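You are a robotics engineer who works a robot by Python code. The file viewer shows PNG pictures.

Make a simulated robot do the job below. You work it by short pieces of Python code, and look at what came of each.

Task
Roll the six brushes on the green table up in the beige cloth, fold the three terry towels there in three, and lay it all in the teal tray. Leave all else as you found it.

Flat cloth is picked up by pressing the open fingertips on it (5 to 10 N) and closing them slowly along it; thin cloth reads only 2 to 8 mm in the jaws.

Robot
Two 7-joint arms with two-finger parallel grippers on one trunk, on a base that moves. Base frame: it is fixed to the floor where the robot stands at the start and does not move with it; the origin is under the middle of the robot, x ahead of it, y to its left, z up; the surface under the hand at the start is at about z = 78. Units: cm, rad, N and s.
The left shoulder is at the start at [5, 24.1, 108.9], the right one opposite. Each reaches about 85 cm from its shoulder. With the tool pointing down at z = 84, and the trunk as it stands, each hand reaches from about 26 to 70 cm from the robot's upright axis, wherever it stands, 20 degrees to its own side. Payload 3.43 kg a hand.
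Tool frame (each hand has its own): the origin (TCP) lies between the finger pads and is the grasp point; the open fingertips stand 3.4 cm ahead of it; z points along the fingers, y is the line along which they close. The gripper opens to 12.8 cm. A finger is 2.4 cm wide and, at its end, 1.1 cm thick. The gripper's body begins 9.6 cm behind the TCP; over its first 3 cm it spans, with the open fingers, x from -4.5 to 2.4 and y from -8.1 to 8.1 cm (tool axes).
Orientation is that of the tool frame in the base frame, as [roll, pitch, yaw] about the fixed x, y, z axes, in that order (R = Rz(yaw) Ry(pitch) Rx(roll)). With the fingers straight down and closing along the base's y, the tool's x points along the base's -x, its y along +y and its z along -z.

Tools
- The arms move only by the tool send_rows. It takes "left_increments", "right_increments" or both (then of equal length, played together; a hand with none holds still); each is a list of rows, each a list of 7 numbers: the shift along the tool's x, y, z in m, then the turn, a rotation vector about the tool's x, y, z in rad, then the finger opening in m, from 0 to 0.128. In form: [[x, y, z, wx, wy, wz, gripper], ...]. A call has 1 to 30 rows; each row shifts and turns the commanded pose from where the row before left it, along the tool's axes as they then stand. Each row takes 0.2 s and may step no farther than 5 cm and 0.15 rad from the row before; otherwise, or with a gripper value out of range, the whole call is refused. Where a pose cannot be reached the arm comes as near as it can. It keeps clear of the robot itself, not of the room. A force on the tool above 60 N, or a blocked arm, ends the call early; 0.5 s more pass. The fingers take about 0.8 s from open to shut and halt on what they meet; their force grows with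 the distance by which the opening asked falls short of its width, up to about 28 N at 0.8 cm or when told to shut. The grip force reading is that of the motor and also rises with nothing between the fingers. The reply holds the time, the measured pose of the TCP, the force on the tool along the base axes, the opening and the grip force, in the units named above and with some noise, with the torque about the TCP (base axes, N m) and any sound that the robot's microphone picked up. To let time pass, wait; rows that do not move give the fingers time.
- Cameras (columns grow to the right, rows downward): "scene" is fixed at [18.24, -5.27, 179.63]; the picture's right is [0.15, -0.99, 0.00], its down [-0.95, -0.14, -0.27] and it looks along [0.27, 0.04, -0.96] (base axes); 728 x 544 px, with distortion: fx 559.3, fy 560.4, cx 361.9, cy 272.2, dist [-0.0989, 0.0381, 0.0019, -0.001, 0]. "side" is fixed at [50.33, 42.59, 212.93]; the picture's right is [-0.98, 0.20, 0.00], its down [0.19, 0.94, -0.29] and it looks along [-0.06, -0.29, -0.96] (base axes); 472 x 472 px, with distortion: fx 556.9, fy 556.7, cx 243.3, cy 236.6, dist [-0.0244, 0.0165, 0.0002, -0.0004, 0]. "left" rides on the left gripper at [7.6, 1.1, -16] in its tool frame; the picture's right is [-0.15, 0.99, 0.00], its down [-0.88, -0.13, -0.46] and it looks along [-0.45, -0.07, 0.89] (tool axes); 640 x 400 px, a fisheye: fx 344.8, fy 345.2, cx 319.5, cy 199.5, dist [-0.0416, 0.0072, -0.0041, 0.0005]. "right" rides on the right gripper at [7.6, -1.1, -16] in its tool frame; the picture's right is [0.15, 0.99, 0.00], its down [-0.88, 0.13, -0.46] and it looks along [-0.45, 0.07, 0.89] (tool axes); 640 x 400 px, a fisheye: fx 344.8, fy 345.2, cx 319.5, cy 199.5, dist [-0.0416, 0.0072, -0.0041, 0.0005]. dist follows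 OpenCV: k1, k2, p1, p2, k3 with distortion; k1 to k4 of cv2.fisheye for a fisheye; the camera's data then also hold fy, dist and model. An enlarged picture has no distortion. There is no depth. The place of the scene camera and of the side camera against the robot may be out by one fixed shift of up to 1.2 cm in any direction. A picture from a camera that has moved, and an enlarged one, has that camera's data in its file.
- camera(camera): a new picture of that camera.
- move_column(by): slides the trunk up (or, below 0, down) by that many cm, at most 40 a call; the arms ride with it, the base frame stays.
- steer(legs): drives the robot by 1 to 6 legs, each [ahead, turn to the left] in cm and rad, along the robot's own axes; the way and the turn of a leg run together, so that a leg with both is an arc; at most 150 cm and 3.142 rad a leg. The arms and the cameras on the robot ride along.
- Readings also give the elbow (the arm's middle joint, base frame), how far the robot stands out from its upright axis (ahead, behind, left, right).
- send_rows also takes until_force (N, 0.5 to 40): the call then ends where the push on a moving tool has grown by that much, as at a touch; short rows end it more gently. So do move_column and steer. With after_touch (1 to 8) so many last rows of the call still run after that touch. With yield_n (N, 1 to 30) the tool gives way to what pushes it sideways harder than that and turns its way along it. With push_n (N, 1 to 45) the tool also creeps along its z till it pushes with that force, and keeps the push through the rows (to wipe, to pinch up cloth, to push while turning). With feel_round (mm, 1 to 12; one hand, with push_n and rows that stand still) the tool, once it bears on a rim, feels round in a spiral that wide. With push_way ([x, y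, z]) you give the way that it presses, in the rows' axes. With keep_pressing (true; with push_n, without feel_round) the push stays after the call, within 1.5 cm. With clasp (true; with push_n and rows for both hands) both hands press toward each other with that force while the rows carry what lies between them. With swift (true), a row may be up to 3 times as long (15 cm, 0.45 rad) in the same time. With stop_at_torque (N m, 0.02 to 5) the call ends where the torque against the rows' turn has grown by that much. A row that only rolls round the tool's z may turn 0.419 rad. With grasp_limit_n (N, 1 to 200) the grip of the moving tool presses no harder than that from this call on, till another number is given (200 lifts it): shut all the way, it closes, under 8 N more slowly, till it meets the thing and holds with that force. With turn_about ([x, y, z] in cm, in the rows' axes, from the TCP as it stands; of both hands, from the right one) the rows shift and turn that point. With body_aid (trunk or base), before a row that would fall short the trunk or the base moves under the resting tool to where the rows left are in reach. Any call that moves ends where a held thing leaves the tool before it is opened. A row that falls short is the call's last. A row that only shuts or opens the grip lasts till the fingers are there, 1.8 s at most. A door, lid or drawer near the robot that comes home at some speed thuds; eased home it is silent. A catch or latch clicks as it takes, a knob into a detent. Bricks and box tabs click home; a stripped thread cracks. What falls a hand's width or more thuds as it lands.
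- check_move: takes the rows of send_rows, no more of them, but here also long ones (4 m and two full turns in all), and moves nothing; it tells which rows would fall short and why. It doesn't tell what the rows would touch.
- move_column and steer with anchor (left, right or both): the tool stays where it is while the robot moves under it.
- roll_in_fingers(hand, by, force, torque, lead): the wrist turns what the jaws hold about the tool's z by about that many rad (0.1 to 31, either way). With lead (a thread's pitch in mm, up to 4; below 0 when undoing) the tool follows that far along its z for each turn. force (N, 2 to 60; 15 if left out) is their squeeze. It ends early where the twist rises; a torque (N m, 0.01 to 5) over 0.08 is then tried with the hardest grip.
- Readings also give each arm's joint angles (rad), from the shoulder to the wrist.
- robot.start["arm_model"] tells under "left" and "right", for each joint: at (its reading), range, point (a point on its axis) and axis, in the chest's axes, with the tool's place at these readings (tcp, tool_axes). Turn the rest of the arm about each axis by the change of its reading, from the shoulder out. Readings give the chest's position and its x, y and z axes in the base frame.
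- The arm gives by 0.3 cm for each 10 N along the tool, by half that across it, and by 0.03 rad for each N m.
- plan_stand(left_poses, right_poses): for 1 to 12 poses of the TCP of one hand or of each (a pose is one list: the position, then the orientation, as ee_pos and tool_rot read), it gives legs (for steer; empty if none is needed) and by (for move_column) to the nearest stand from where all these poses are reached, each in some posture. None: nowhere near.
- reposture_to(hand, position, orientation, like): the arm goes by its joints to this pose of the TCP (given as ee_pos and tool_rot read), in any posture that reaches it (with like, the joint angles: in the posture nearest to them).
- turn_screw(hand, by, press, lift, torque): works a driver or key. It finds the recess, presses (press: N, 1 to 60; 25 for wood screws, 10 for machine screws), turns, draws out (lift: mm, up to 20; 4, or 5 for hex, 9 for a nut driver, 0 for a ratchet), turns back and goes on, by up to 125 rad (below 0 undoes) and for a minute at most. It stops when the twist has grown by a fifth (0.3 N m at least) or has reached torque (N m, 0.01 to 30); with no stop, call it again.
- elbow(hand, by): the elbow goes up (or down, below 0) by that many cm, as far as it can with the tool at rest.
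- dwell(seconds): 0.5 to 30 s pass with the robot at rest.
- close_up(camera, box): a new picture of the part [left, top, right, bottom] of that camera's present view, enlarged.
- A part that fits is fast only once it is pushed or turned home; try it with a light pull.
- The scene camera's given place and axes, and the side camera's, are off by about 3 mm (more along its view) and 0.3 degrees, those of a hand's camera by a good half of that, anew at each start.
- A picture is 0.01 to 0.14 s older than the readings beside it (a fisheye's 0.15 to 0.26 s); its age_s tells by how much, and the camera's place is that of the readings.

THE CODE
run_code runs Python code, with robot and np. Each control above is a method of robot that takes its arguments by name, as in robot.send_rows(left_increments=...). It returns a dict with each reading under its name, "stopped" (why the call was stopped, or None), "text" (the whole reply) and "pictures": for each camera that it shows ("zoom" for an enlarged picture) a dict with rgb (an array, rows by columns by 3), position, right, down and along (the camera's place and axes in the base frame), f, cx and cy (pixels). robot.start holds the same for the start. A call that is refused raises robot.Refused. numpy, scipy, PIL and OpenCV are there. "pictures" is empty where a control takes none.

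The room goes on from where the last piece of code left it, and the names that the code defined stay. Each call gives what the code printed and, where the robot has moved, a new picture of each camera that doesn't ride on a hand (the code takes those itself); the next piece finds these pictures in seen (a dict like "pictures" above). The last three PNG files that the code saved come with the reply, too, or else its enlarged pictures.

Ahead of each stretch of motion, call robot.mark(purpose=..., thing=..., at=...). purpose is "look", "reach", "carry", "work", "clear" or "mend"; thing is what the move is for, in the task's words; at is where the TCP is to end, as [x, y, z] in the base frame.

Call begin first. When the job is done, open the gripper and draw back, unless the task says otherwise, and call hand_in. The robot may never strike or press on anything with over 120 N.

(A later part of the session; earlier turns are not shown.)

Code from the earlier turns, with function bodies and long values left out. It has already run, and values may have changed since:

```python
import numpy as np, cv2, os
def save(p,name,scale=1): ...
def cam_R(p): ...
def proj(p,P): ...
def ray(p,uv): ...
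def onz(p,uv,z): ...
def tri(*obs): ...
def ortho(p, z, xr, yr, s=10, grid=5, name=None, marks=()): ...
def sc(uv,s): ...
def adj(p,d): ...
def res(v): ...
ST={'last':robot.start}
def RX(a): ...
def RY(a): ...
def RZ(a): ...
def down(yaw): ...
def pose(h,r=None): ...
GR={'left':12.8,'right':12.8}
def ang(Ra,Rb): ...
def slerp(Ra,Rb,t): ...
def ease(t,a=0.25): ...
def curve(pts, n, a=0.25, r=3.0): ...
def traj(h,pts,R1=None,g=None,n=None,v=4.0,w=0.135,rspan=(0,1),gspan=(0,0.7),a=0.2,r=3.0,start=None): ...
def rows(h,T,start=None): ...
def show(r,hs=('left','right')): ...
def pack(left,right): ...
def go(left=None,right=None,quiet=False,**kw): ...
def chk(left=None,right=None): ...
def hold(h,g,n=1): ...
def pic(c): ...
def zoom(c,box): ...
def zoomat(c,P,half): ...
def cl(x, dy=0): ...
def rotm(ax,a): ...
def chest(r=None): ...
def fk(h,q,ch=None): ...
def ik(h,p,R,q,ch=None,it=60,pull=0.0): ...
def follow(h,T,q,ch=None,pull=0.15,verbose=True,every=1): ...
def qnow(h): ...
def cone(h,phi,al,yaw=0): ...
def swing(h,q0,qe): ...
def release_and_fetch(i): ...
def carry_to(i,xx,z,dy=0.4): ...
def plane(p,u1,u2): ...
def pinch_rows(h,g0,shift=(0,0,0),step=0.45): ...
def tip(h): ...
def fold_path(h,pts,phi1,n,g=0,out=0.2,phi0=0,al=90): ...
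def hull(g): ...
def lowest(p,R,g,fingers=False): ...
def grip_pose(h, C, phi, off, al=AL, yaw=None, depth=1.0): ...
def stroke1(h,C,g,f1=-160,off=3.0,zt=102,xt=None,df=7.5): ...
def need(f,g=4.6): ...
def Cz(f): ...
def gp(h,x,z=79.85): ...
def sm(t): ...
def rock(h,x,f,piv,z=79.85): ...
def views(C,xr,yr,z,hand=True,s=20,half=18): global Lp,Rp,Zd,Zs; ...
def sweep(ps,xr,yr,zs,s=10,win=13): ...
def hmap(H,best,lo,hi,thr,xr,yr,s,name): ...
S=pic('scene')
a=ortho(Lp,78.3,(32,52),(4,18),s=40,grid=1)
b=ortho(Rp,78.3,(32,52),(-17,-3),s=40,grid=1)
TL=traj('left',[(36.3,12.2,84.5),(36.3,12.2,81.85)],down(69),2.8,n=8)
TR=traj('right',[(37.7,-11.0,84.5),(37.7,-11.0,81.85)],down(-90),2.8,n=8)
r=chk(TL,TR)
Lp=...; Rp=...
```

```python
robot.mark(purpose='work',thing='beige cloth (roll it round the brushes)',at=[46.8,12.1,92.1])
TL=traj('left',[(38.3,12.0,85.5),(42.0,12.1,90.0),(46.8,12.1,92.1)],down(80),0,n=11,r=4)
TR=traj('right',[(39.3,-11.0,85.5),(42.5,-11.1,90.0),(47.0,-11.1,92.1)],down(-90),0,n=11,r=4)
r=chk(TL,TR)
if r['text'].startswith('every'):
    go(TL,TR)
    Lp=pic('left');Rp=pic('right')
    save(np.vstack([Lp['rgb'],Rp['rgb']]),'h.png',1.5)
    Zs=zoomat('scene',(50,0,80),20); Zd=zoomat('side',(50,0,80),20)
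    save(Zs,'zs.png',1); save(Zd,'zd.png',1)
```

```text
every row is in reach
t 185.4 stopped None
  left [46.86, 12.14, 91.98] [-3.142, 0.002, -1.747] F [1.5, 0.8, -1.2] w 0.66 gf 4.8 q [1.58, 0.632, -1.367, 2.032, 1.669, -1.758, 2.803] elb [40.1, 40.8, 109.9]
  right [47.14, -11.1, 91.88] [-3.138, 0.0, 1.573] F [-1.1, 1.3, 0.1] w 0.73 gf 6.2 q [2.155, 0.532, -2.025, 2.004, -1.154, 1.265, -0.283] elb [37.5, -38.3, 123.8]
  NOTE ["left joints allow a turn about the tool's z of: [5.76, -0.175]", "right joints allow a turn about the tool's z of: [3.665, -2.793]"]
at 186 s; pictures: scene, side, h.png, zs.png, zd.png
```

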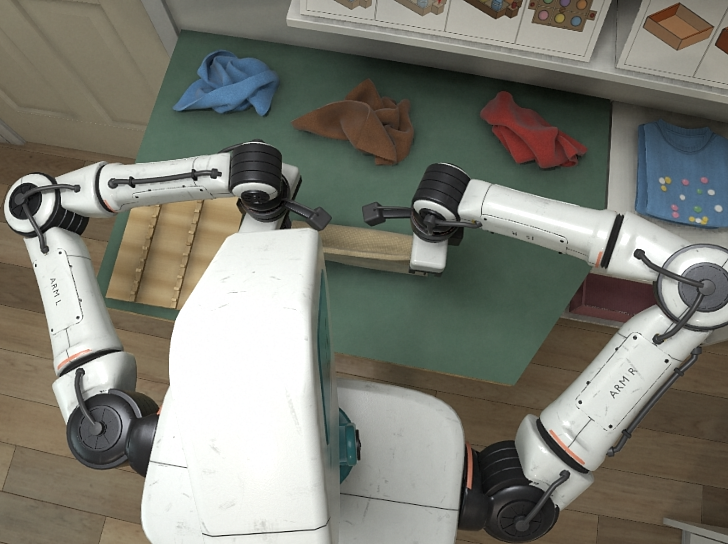

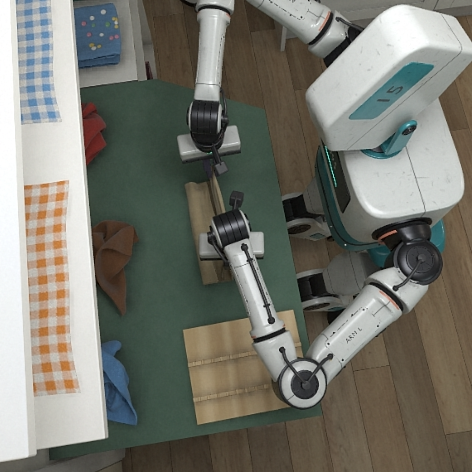

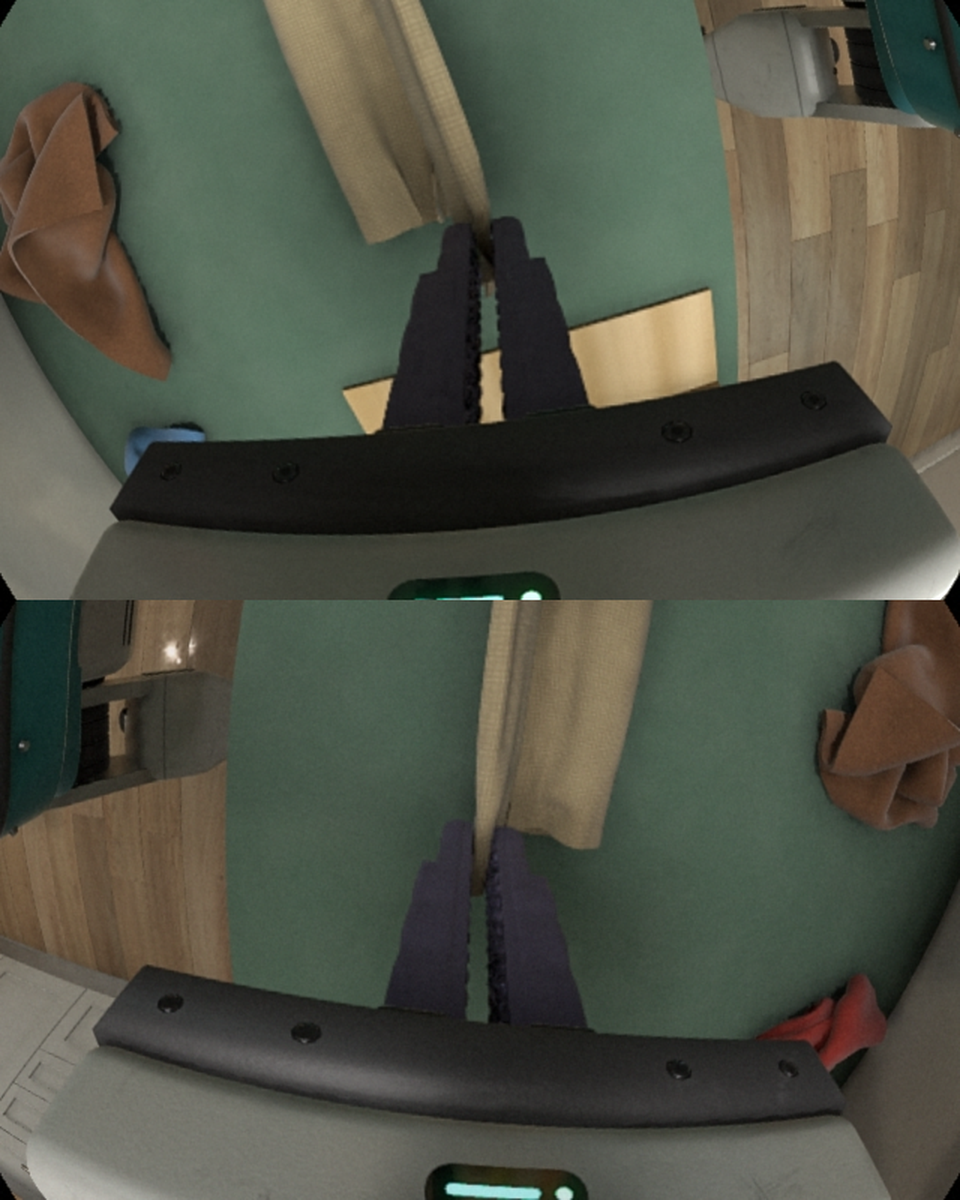

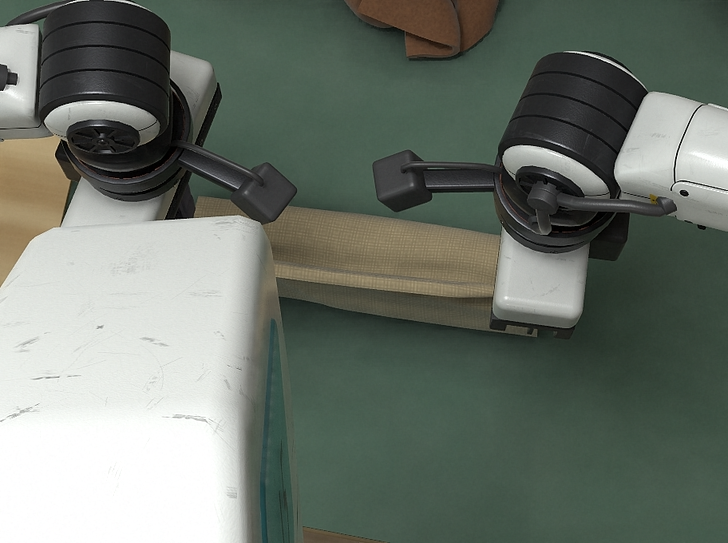

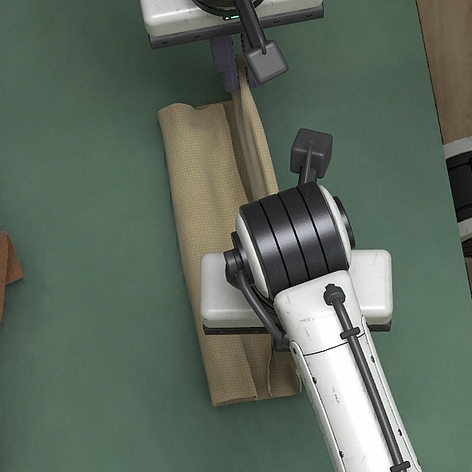

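```python
Z1=zoomat('side',(50,12,80),8); Z2=zoomat('side',(50,-10,82),9)
save(np.hstack([Z1['rgb'],Z2['rgb']]),'zd.png',1.3)
Z3=zoom('left',[200,20,380,200]); Z4=zoom('right',[280,20,460,200])
save(np.hstack([Z3['rgb'],Z4['rgb']]),'zh.png',1.3)
Zs=zoomat('scene',(50,0,80),16)
ortho(Zs,78.2,(40,58),(-16,16),s=30,grid=2,name='o2.png');
```

```text
at 186 s; pictures: zd.png, zh.png, o2.png
```

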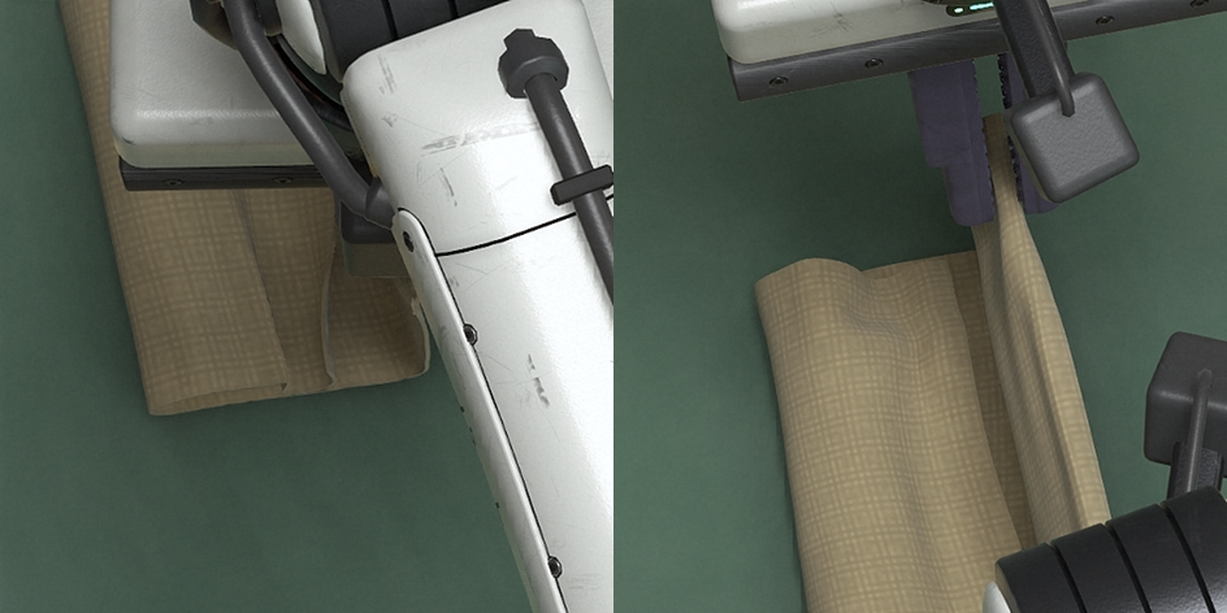

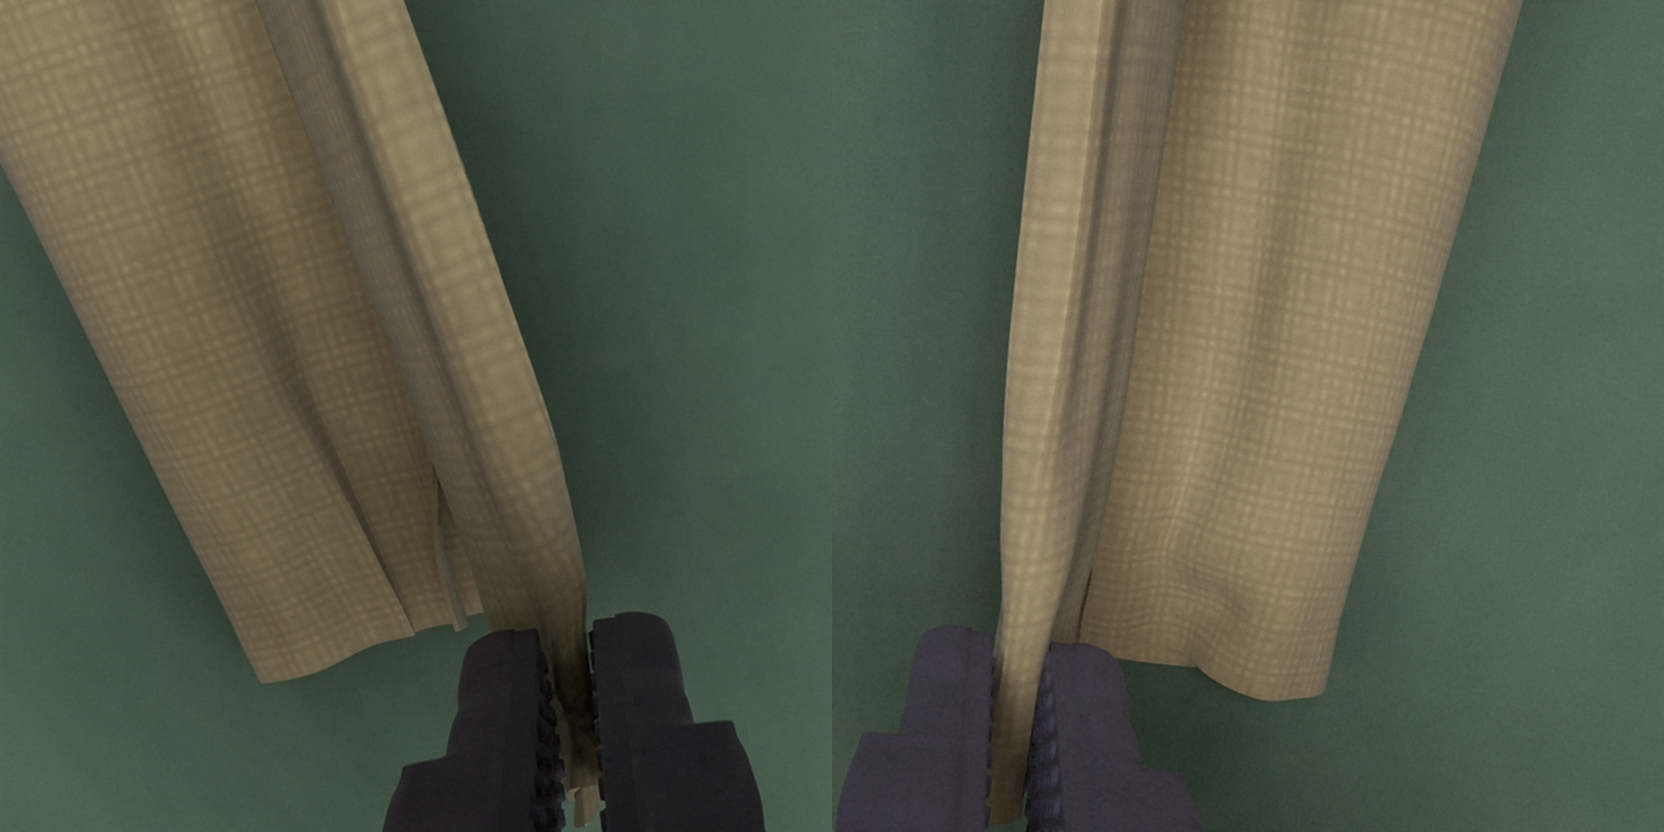

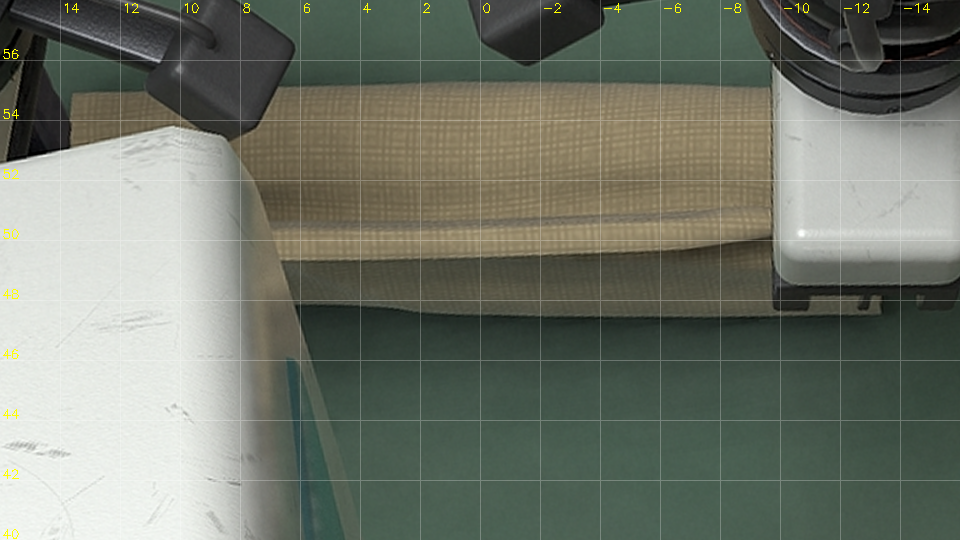

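```python
def tiptraj(h,tips,R1,g,n,**kw):
    p,R=pose(h); T=traj(h,tips,R1,g,n=n,start=(p+3.4*R[:,2],R,GR[h]),**kw)
    return [(q-3.4*Rq[:,2],Rq,gg) for q,Rq,gg in T]
robot.mark(purpose='work',thing='beige cloth (roll it round the brushes)',at=[58.5,12.1,82.5])
P=lambda y:[(50.5,y,89.3),(55.2,y,87.8),(58.3,y,83.6),(58.2,y,79.2)]
TL=tiptraj('left',P(12.1),cone('left',12,90,0)@RZ(4),0,14,r=3)
TR=tiptraj('right',P(-11.2),cone('right',12,90,0),0,14,r=3)
follow('left',TL,qnow('left'),every=4); follow('right',TR,qnow('right'),every=4)
r=chk(TL,TR)
if r['text'].startswith('every'):
    go(TL,TR)
    views((54,0,79),(42,66),(-18,18),79.0,s=18,half=22)
    save(np.vstack([Lp['rgb'],Rp['rgb']]),'h.png',1.5)
```

```text
0 [47.2 12.1 92. ] [ 1.78  0.64 -1.59  2.02  1.77 -1.6   2.77] err 0.00 0.000 margin 0.23 elb [ 39.  41. 115.] wr [ 47.  12. 116.]
4 [52.7 12.1 92. ] [ 1.9   0.54 -1.79  1.73  1.9  -1.51  2.57] err 0.00 0.000 margin 0.43 elb [ 40.  38. 118.] wr [ 54.  12. 116.]
8 [57.8 12.1 88.1] [ 1.75  0.44 -1.77  1.42  1.86 -1.56  2.42] err 0.00 0.000 margin 0.45 elb [ 42.  35. 114.] wr [ 61.  12. 112.]
12 [58.9 12.1 82.8] [ 1.6   0.39 -1.73  1.28  1.8  -1.57  2.38] err 0.00 0.000 margin 0.44 elb [ 43.  34. 110.] wr [ 64.  12. 106.]
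13 [58.9 12.1 82.5] [ 1.59  0.38 -1.72  1.27  1.79 -1.57  2.38] err 0.00 0.000 margin 0.43 elb [ 43.  34. 109.] wr [ 64.  12. 106.]
0 [ 47.4 -11.1  91.9] [ 2.02  0.57 -1.87  1.99 -1.23  1.38 -0.25] err 0.00 0.000 margin 0.52 elb [ 39. -39. 121.] wr [ 48. -11. 116.]
4 [ 52.9 -11.2  92. ] [ 1.88  0.52 -1.77  1.71 -1.25  1.52 -0.42] err 0.00 0.000 margin 0.49 elb [ 41. -38. 117.] wr [ 55. -11. 116.]
8 [ 57.9 -11.2  88.1] [ 1.76  0.41 -1.79  1.41 -1.26  1.54 -0.61] err 0.00 0.000 margin 0.47 elb [ 43. -35. 114.] wr [ 61. -11. 111.]
12 [ 58.9 -11.2  82.8] [ 1.63  0.36 -1.79  1.27 -1.3   1.53 -0.69] err 0.00 0.000 margin 0.47 elb [ 44. -33. 111.] wr [ 64. -11. 106.]
13 [ 58.9 -11.2  82.5] [ 1.62  0.35 -1.78  1.26 -1.3   1.54 -0.69] err 0.00 0.000 margin 0.47 elb [ 44. -33. 110.] wr [ 64. -11. 106.]
every row is in reach
t 188.8 stopped None
  left [59.0, 12.17, 82.5] [2.934, -0.016, -1.635] F [0.0, 0.7, 2.7] w 0.38 gf 27.9 q [1.459, 0.389, -1.51, 1.272, 1.628, -1.688, 2.393] elb [43.2, 34.1, 106.2]
  right [58.92, -11.14, 82.62] [-2.943, 0.003, 1.574] F [-2.6, 1.8, 0.7] w 0.73 gf 6.0 q [1.782, 0.3, -2.053, 1.271, -1.087, 1.381, -0.747] elb [43.6, -31.6, 114.8]
  NOTE ["left joints allow a turn about the tool's z of: [5.411, -0.524]", "right joints allow a turn about the tool's z of: [4.014, -2.269]"]
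at 189 s; pictures: scene, side, o1.png, h.png
```

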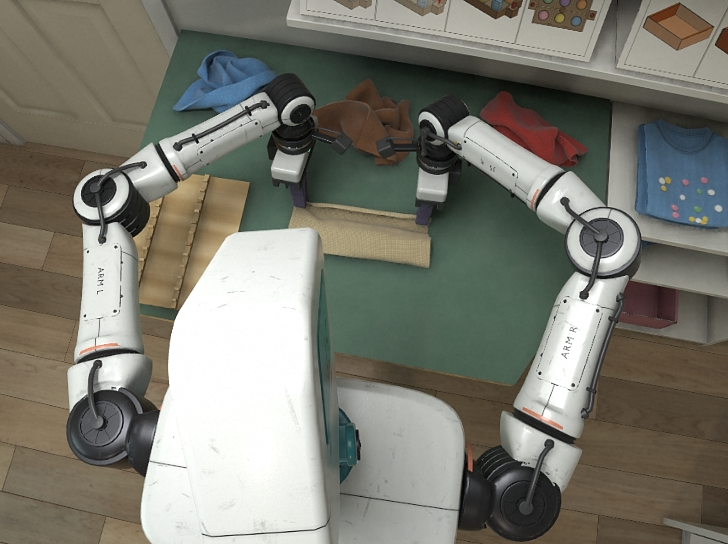

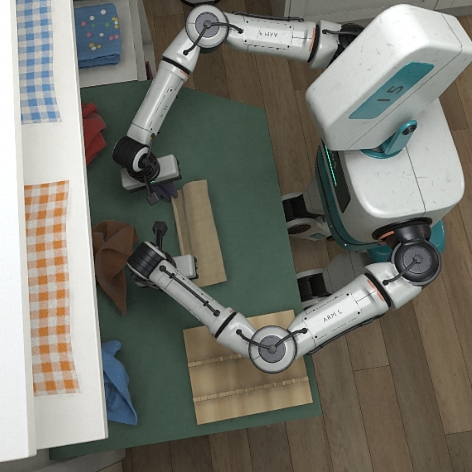

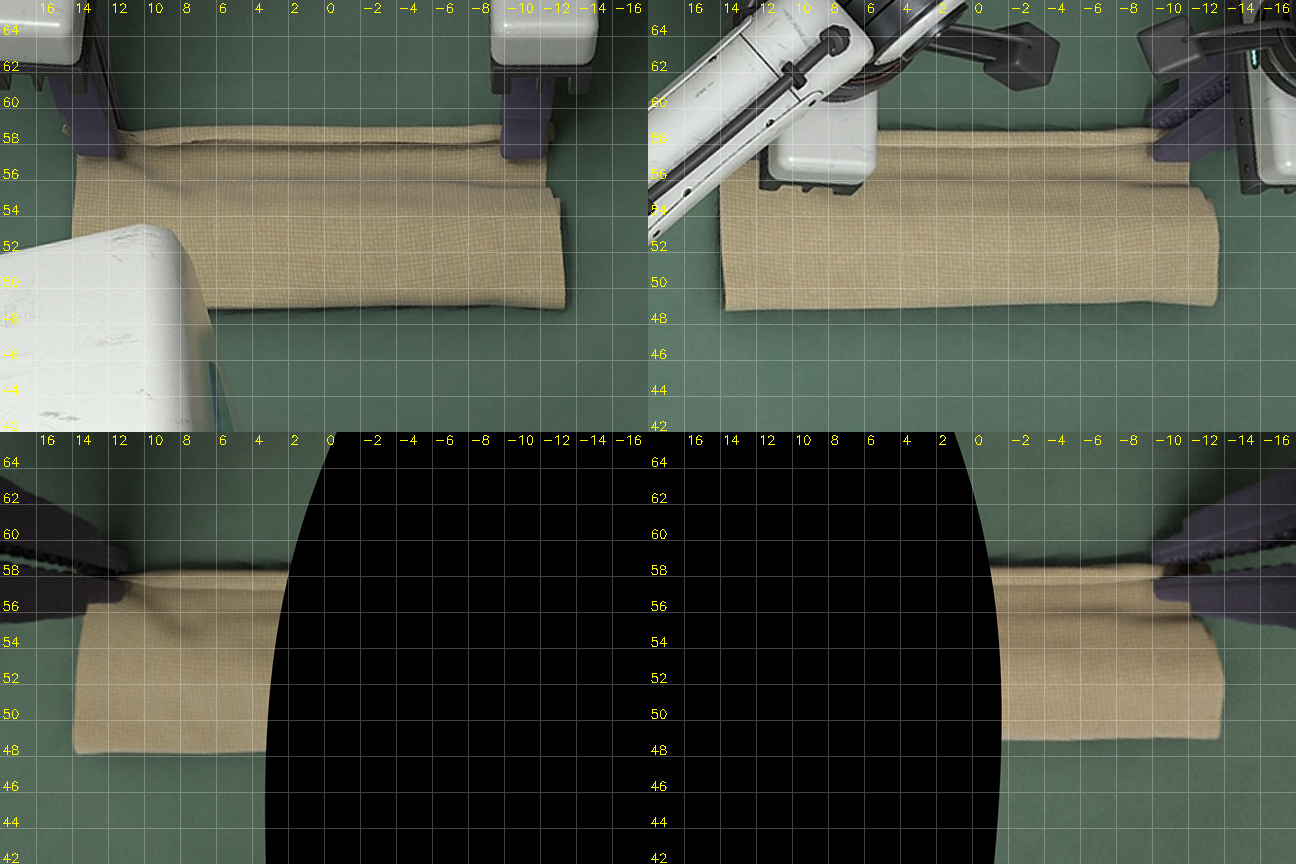

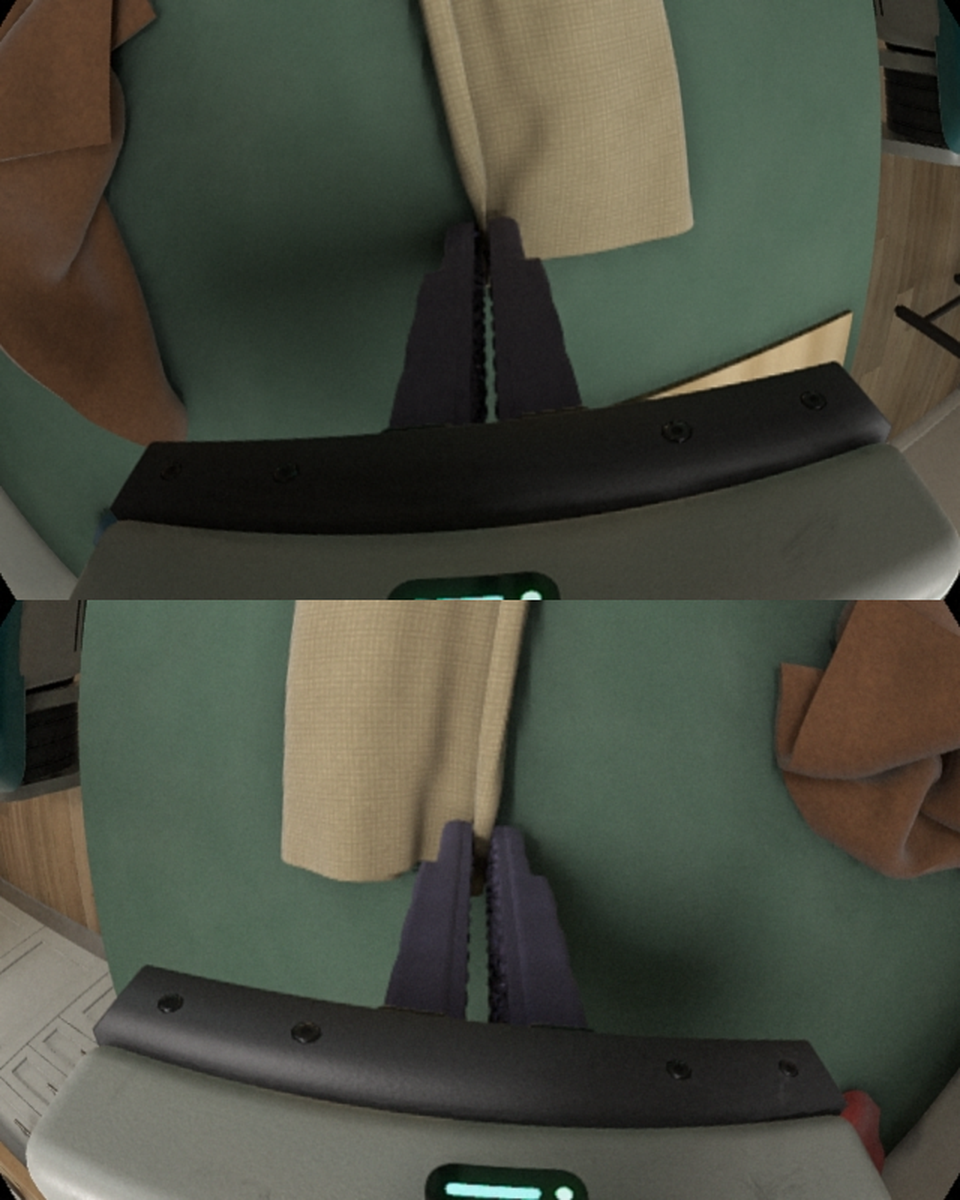

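```python
robot.mark(purpose='clear',thing='beige cloth',at=[52.5,13.5,88.0])
def seq(h,segs):
    # segs: list of dict(tips,R,g,n,...) chained, in fingertip coordinates
    p,R=pose(h); st=(p+3.4*R[:,2],R,GR[h]); out=[]
    for s in segs:
        s=dict(s); tips=s.pop('tips'); R1=s.pop('R',None); g=s.pop('g',None)
        T=traj(h,tips,R1,g,start=st,**s); st=T[-1]; out+=T
    return [(q-3.4*Rq[:,2],Rq,gg) for q,Rq,gg in out]
def mk(h,y,y2,Rv):
    return seq(h,[dict(tips=[(59.7,y,79.2)],R=slerp(pose(h)[1],Rv,0.4),g=3.6,n=4,gspan=(0,1),a=0.05),
                  dict(tips=[(62.6,y,79.3),(62.8,y,84.0),(52.5,y2,84.8)],R=Rv,g=8.0,n=12,rspan=(0,0.2),gspan=(0.35,0.9),r=2)])
TL=mk('left',12.15,13.6,down(88)); TR=mk('right',-11.15,-12.6,down(-90))
follow('left',TL,qnow('left'),every=3); follow('right',TR,qnow('right'),every=3)
r=chk(TL,TR)
if r['text'].startswith('every'):
    go(TL,TR)
    views((54,0,79),(42,66),(-18,18),79.0,s=18,half=22)
    save(np.vstack([Lp['rgb'],Rp['rgb']]),'h.png',1.5)
```

```text
0 [59.3 12.2 82.5] [ 1.52  0.4  -1.6   1.28  1.69 -1.62  2.4 ] err 0.00 0.000 margin 0.38 elb [ 43.  34. 108.] wr [ 64.  12. 106.]
3 [60.1 12.2 82.6] [ 1.57  0.41 -1.68  1.32  1.7  -1.54  2.42] err 0.00 0.000 margin 0.47 elb [ 43.  35. 109.] wr [ 63.  12. 106.]
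6 [62.5 12.2 83.5] [ 1.58  0.42 -1.66  1.35  1.61 -1.5   2.46] err 0.00 0.000 margin 0.51 elb [ 43.  35. 109.] wr [ 63.  12. 107.]
9 [60.8 12.4 87.6] [ 1.68  0.47 -1.67  1.45  1.67 -1.53  2.52] err 0.00 0.000 margin 0.48 elb [ 42.  36. 112.] wr [ 61.  12. 111.]
12 [55.6 13.2 88. ] [ 1.74  0.57 -1.72  1.71  1.7  -1.49  2.66] err 0.00 0.000 margin 0.35 elb [ 41.  39. 114.] wr [ 56.  13. 112.]
15 [52.5 13.6 88.2] [ 1.78  0.63 -1.75  1.85  1.72 -1.47  2.73] err 0.00 0.000 margin 0.27 elb [ 40.  41. 115.] wr [ 52.  14. 112.]
0 [ 59.2 -11.1  82.6] [ 1.7   0.34 -1.9   1.28 -1.23  1.45 -0.7 ] err 0.00 0.000 margin 0.56 elb [ 44. -33. 113.] wr [ 63. -11. 106.]
3 [ 60.1 -11.1  82.6] [ 1.63  0.37 -1.78  1.31 -1.38  1.48 -0.66] err 0.00 0.000 margin 0.53 elb [ 44. -34. 111.] wr [ 63. -11. 106.]
6 [ 62.5 -11.1  83.5] [ 1.63  0.38 -1.75  1.33 -1.47  1.44 -0.64] err 0.00 0.000 margin 0.56 elb [ 43. -34. 111.] wr [ 63. -11. 107.]
9 [ 60.8 -11.4  87.6] [ 1.72  0.43 -1.74  1.44 -1.42  1.49 -0.58] err 0.00 0.000 margin 0.52 elb [ 43. -35. 113.] wr [ 61. -11. 111.]
12 [ 55.6 -12.2  88. ] [ 1.76  0.54 -1.75  1.69 -1.42  1.47 -0.44] err 0.00 0.000 margin 0.54 elb [ 41. -38. 114.] wr [ 56. -12. 112.]
15 [ 52.5 -12.6  88.2] [ 1.78  0.6  -1.75  1.83 -1.42  1.47 -0.36] err 0.00 0.000 margin 0.54 elb [ 40. -40. 115.] wr [ 52. -13. 112.]
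every row is in reach
t 192.4 stopped None
  left [52.43, 13.62, 88.23] [-3.142, 0.004, -1.607] F [2.1, -0.4, -0.6] w 7.98 gf 0.1 q [1.571, 0.634, -1.489, 1.847, 1.592, -1.653, 2.749] elb [40.1, 40.9, 109.4]
  right [52.51, -12.67, 88.21] [-3.135, -0.002, 1.566] F [-0.1, 1.7, 0.7] w 8.01 gf 0.0 q [2.053, 0.513, -2.091, 1.827, -1.206, 1.227, -0.426] elb [39.1, -37.8, 121.3]
  NOTE ["left joints allow a turn about the tool's z of: [5.76, -0.175]", "right joints allow a turn about the tool's z of: [3.665, -2.618]"]
at 192 s; pictures: scene, side, o1.png, h.png
```

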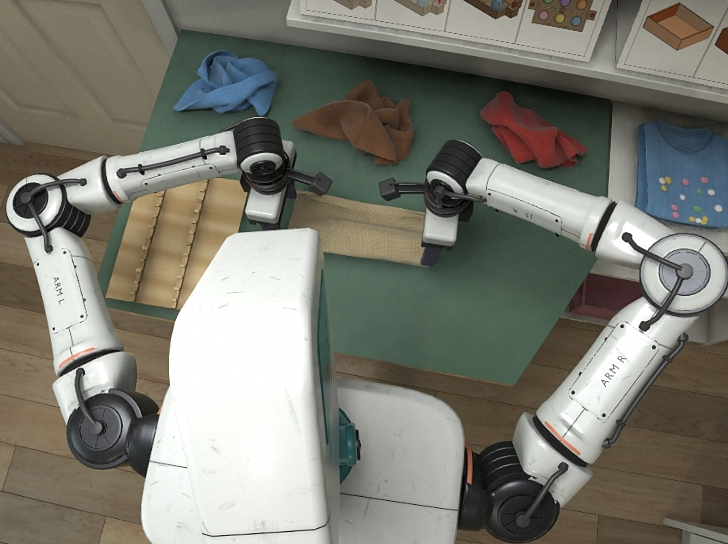

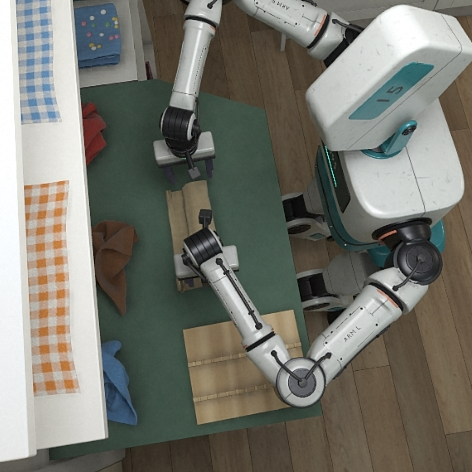

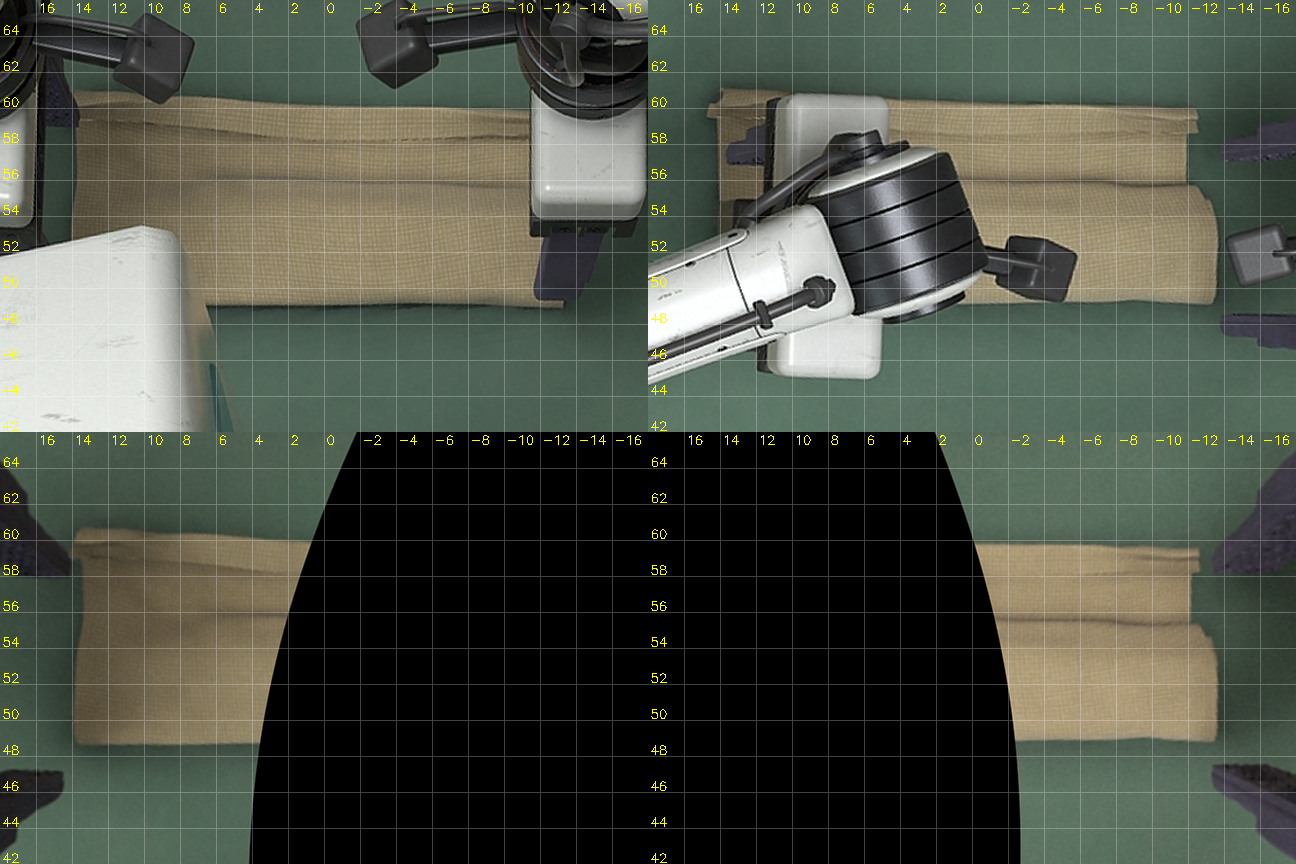

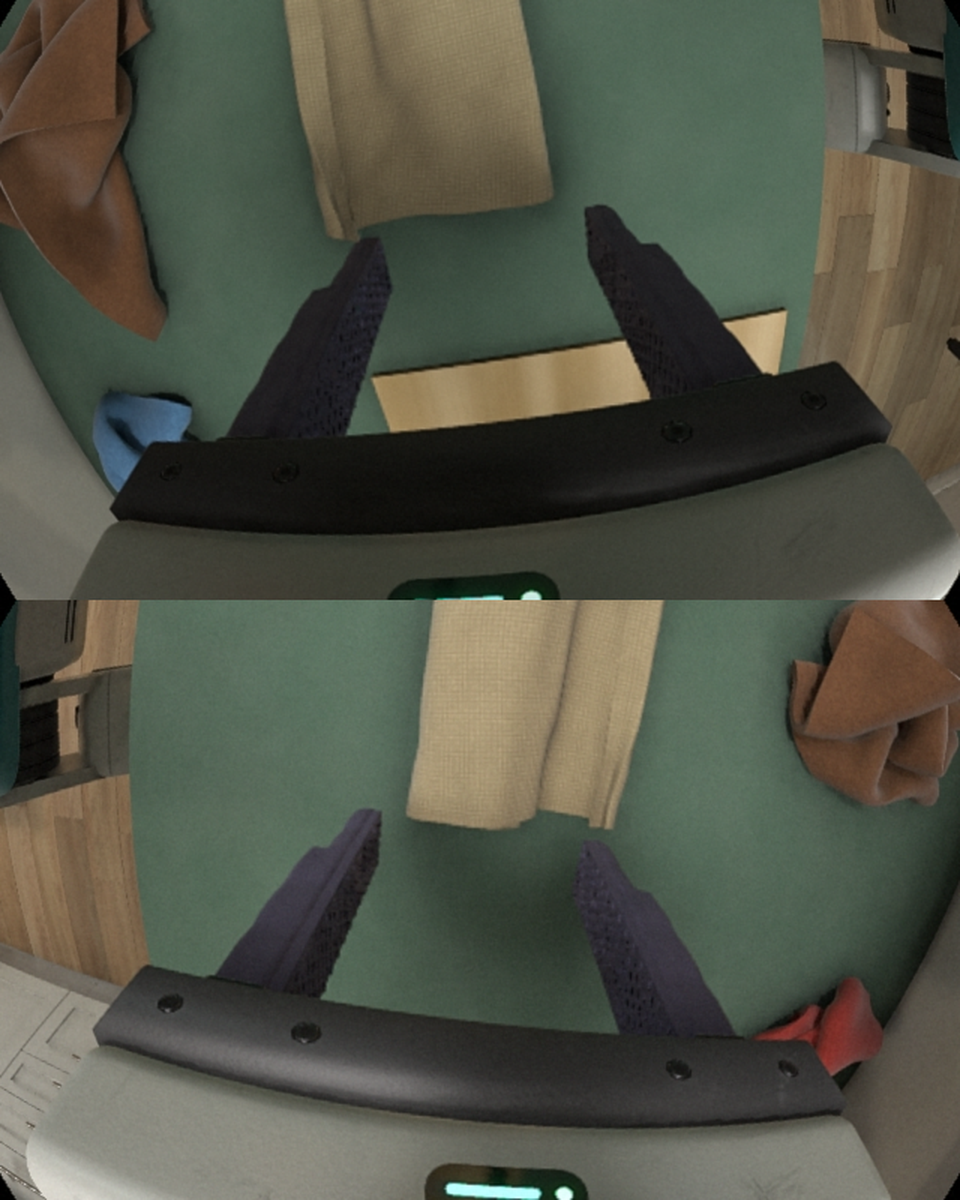

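```python
robot.mark(purpose='reach',thing='roll of brushes (both ends)',at=[52.4,13.2,81.7])
TL=traj('left',[(52.4,13.2,85),(52.4,13.2,81.9)],down(88),8.0,n=6)
TR=traj('right',[(52.4,-12.3,85),(52.4,-12.3,81.9)],down(-90),8.0,n=6)
r=chk(TL,TR)
if r['text'].startswith('every'):
    go(TL,TR)
    go(hold('left',8,3),hold('right',8,3),push_n=6)
    Lp=pic('left');Rp=pic('right')
    save(np.vstack([Lp['rgb'],Rp['rgb']]),'h0.png',1.5)
    go(pinch_rows('left',8,step=0.7),pinch_rows('right',8,step=0.7),push_n=6)
    views((54,0,79),(42,66),(-18,18),79.0,s=18,half=22)
    save(np.vstack([Lp['rgb'],Rp['rgb']]),'h.png',1.5)
```

```text
every row is in reach
t 194.0 stopped None
  left [52.44, 13.1, 81.91] [-3.142, 0.004, -1.607] F [1.2, 1.3, 1.0] w 7.98 gf 0.1 q [1.457, 0.618, -1.55, 1.836, 1.47, -1.555, 2.751] elb [40.2, 40.5, 106.3]
  right [52.45, -12.25, 81.91] [-3.14, 0.0, 1.576] F [-2.5, 2.6, 0.3] w 8.01 gf 0.0 q [1.934, 0.476, -2.147, 1.826, -1.332, 1.115, -0.377] elb [40.8, -36.8, 118.3]
  NOTE ["left joints allow a turn about the tool's z of: [5.76, -0.175]", "right joints allow a turn about the tool's z of: [3.491, -2.618]"]
t 194.9 stopped None
  left [52.43, 13.1, 81.56] [-3.14, 0.004, -1.607] F [0.7, 1.6, 2.7] w 7.98 gf 0.0 q [1.45, 0.618, -1.553, 1.836, 1.459, -1.55, 2.751] elb [40.2, 40.5, 106.1]
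  right [52.43, -12.26, 81.5] [3.14, 0.0, 1.576] F [-2.0, 1.6, 2.7] w 8.01 gf 0.2 q [1.927, 0.475, -2.152, 1.826, -1.342, 1.107, -0.372] elb [40.9, -36.8, 118.1]
  NOTE ["left joints allow a turn about the tool's z of: [5.76, -0.175]", "right joints allow a turn about the tool's z of: [3.491, -2.618]"]
t 201.4 stopped None
  left [52.56, 13.11, 81.55] [-3.133, -0.005, -1.599] F [3.8, -0.6, 6.1] w 0.45 gf 25.2 q [1.443, 0.627, -1.546, 1.84, 1.452, -1.541, 2.756] elb [40.0, 40.7, 106.0]
  right [52.54, -12.21, 81.48] [3.131, -0.005, 1.572] F [1.3, 2.5, 5.9] w 0.8 gf 24.8 q [1.925, 0.478, -2.15, 1.831, -1.354, 1.101, -0.361] elb [40.9, -36.9, 118.0]
  NOTE ["left joints allow a turn about the tool's z of: [5.76, -0.175]", "right joints allow a turn about the tool's z of: [3.491, -2.618]"]
at 201 s; pictures: scene, side, h0.png, o1.png, h.png
```

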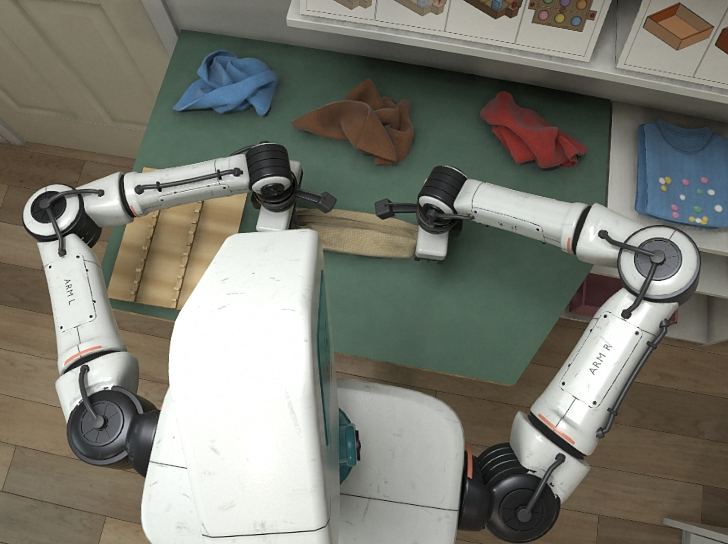

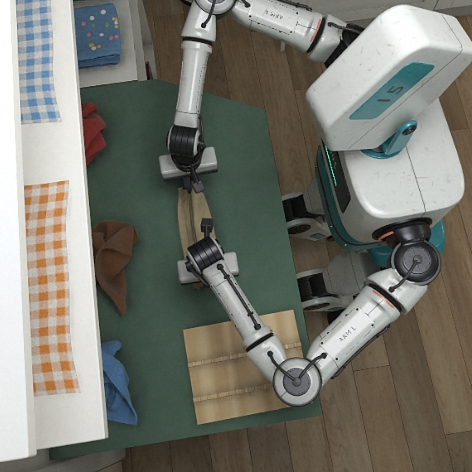

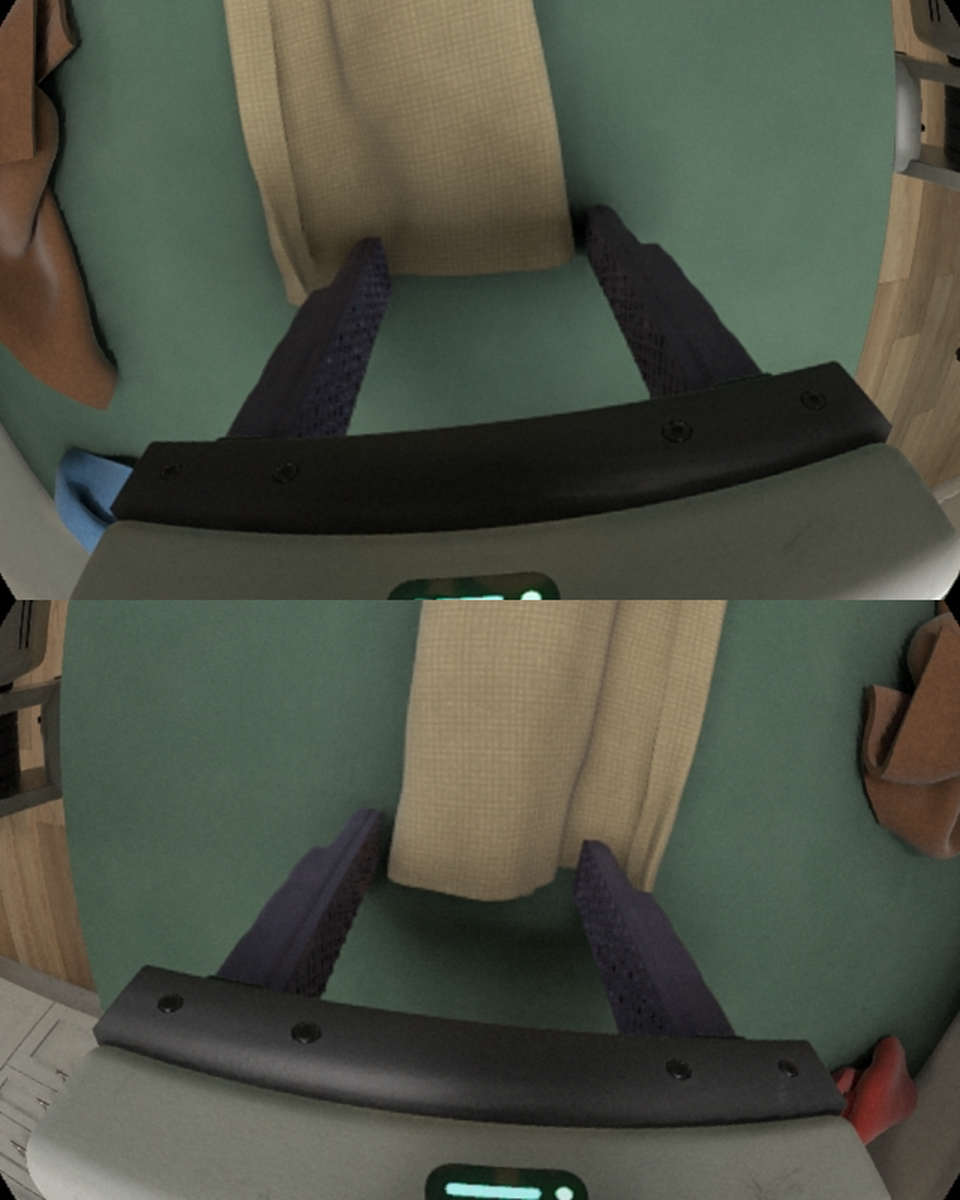

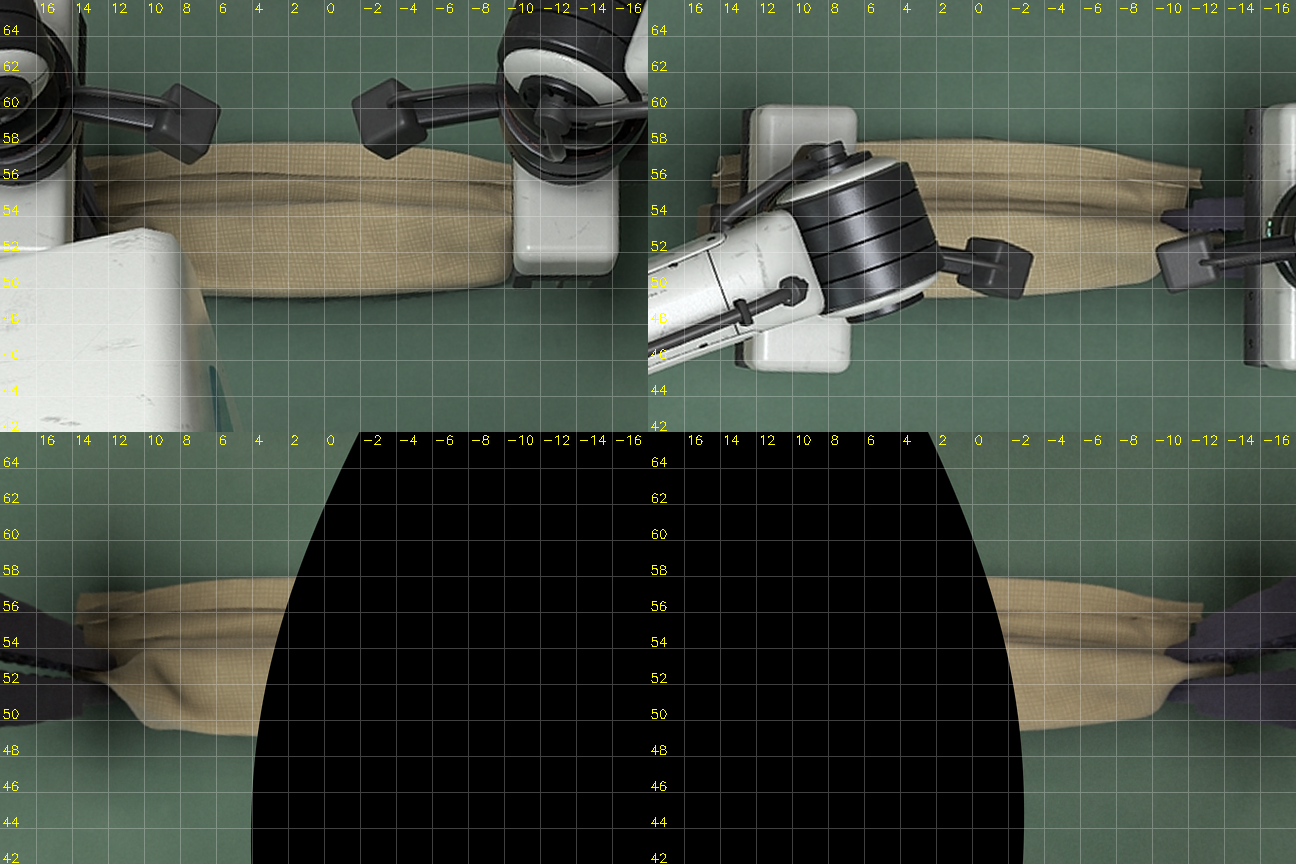

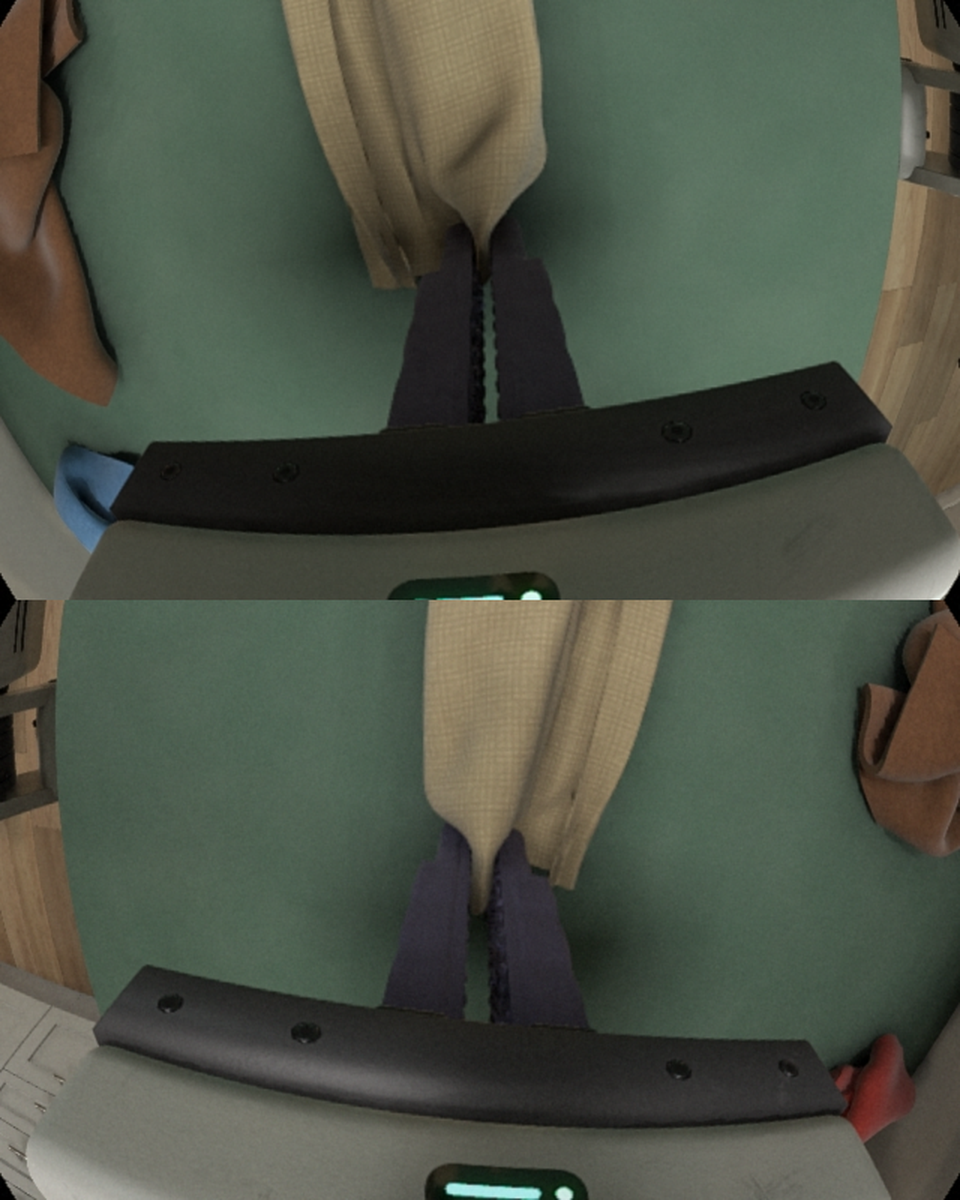

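```python
robot.mark(purpose='carry',thing='roll of brushes',at=[50.5,-4,87.5])
pl,_=pose('left'); pr,_=pose('right')
d=[np.array(v) for v in [(0,0,5.0),(-0.6,-5,5.8)]]
TL=traj('left',[pl+v for v in d],down(88),0,n=9); TR=traj('right',[pr+v for v in d],down(-90),0,n=9)
r=chk(TL,TR)
if r['text'].startswith('every'):
    go(TL,TR)
    Lp=pic('left');Rp=pic('right')
    save(np.vstack([Lp['rgb'],Rp['rgb']]),'h.png',1.5)
    Zs=zoomat('scene',(52,-5,84),18); Zd=zoomat('side',(52,-5,84),18)
    save(Zs,'zs.png',1.3); save(Zd,'zd.png',1.5)
```

```text
every row is in reach
t 203.6 stopped None
  left [51.85, 8.1, 86.99] [3.135, 0.0, -1.607] F [1.1, 0.4, -1.8] w 0.45 gf 25.0 q [1.525, 0.473, -1.477, 1.787, 1.555, -1.655, 2.847] elb [42.4, 36.5, 108.2]
  right [51.89, -17.16, 87.02] [-3.138, 0.005, 1.573] F [-1.0, 4.7, -0.3] w 0.66 gf 20.7 q [2.053, 0.646, -2.131, 1.902, -1.274, 1.229, -0.478] elb [37.3, -41.4, 120.3]
  NOTE ["left joints allow a turn about the tool's z of: [5.76, -0.175]", "right joints allow a turn about the tool's z of: [3.665, -2.443]"]
at 206 s; pictures: scene, side, h.png, zs.png, zd.png
```

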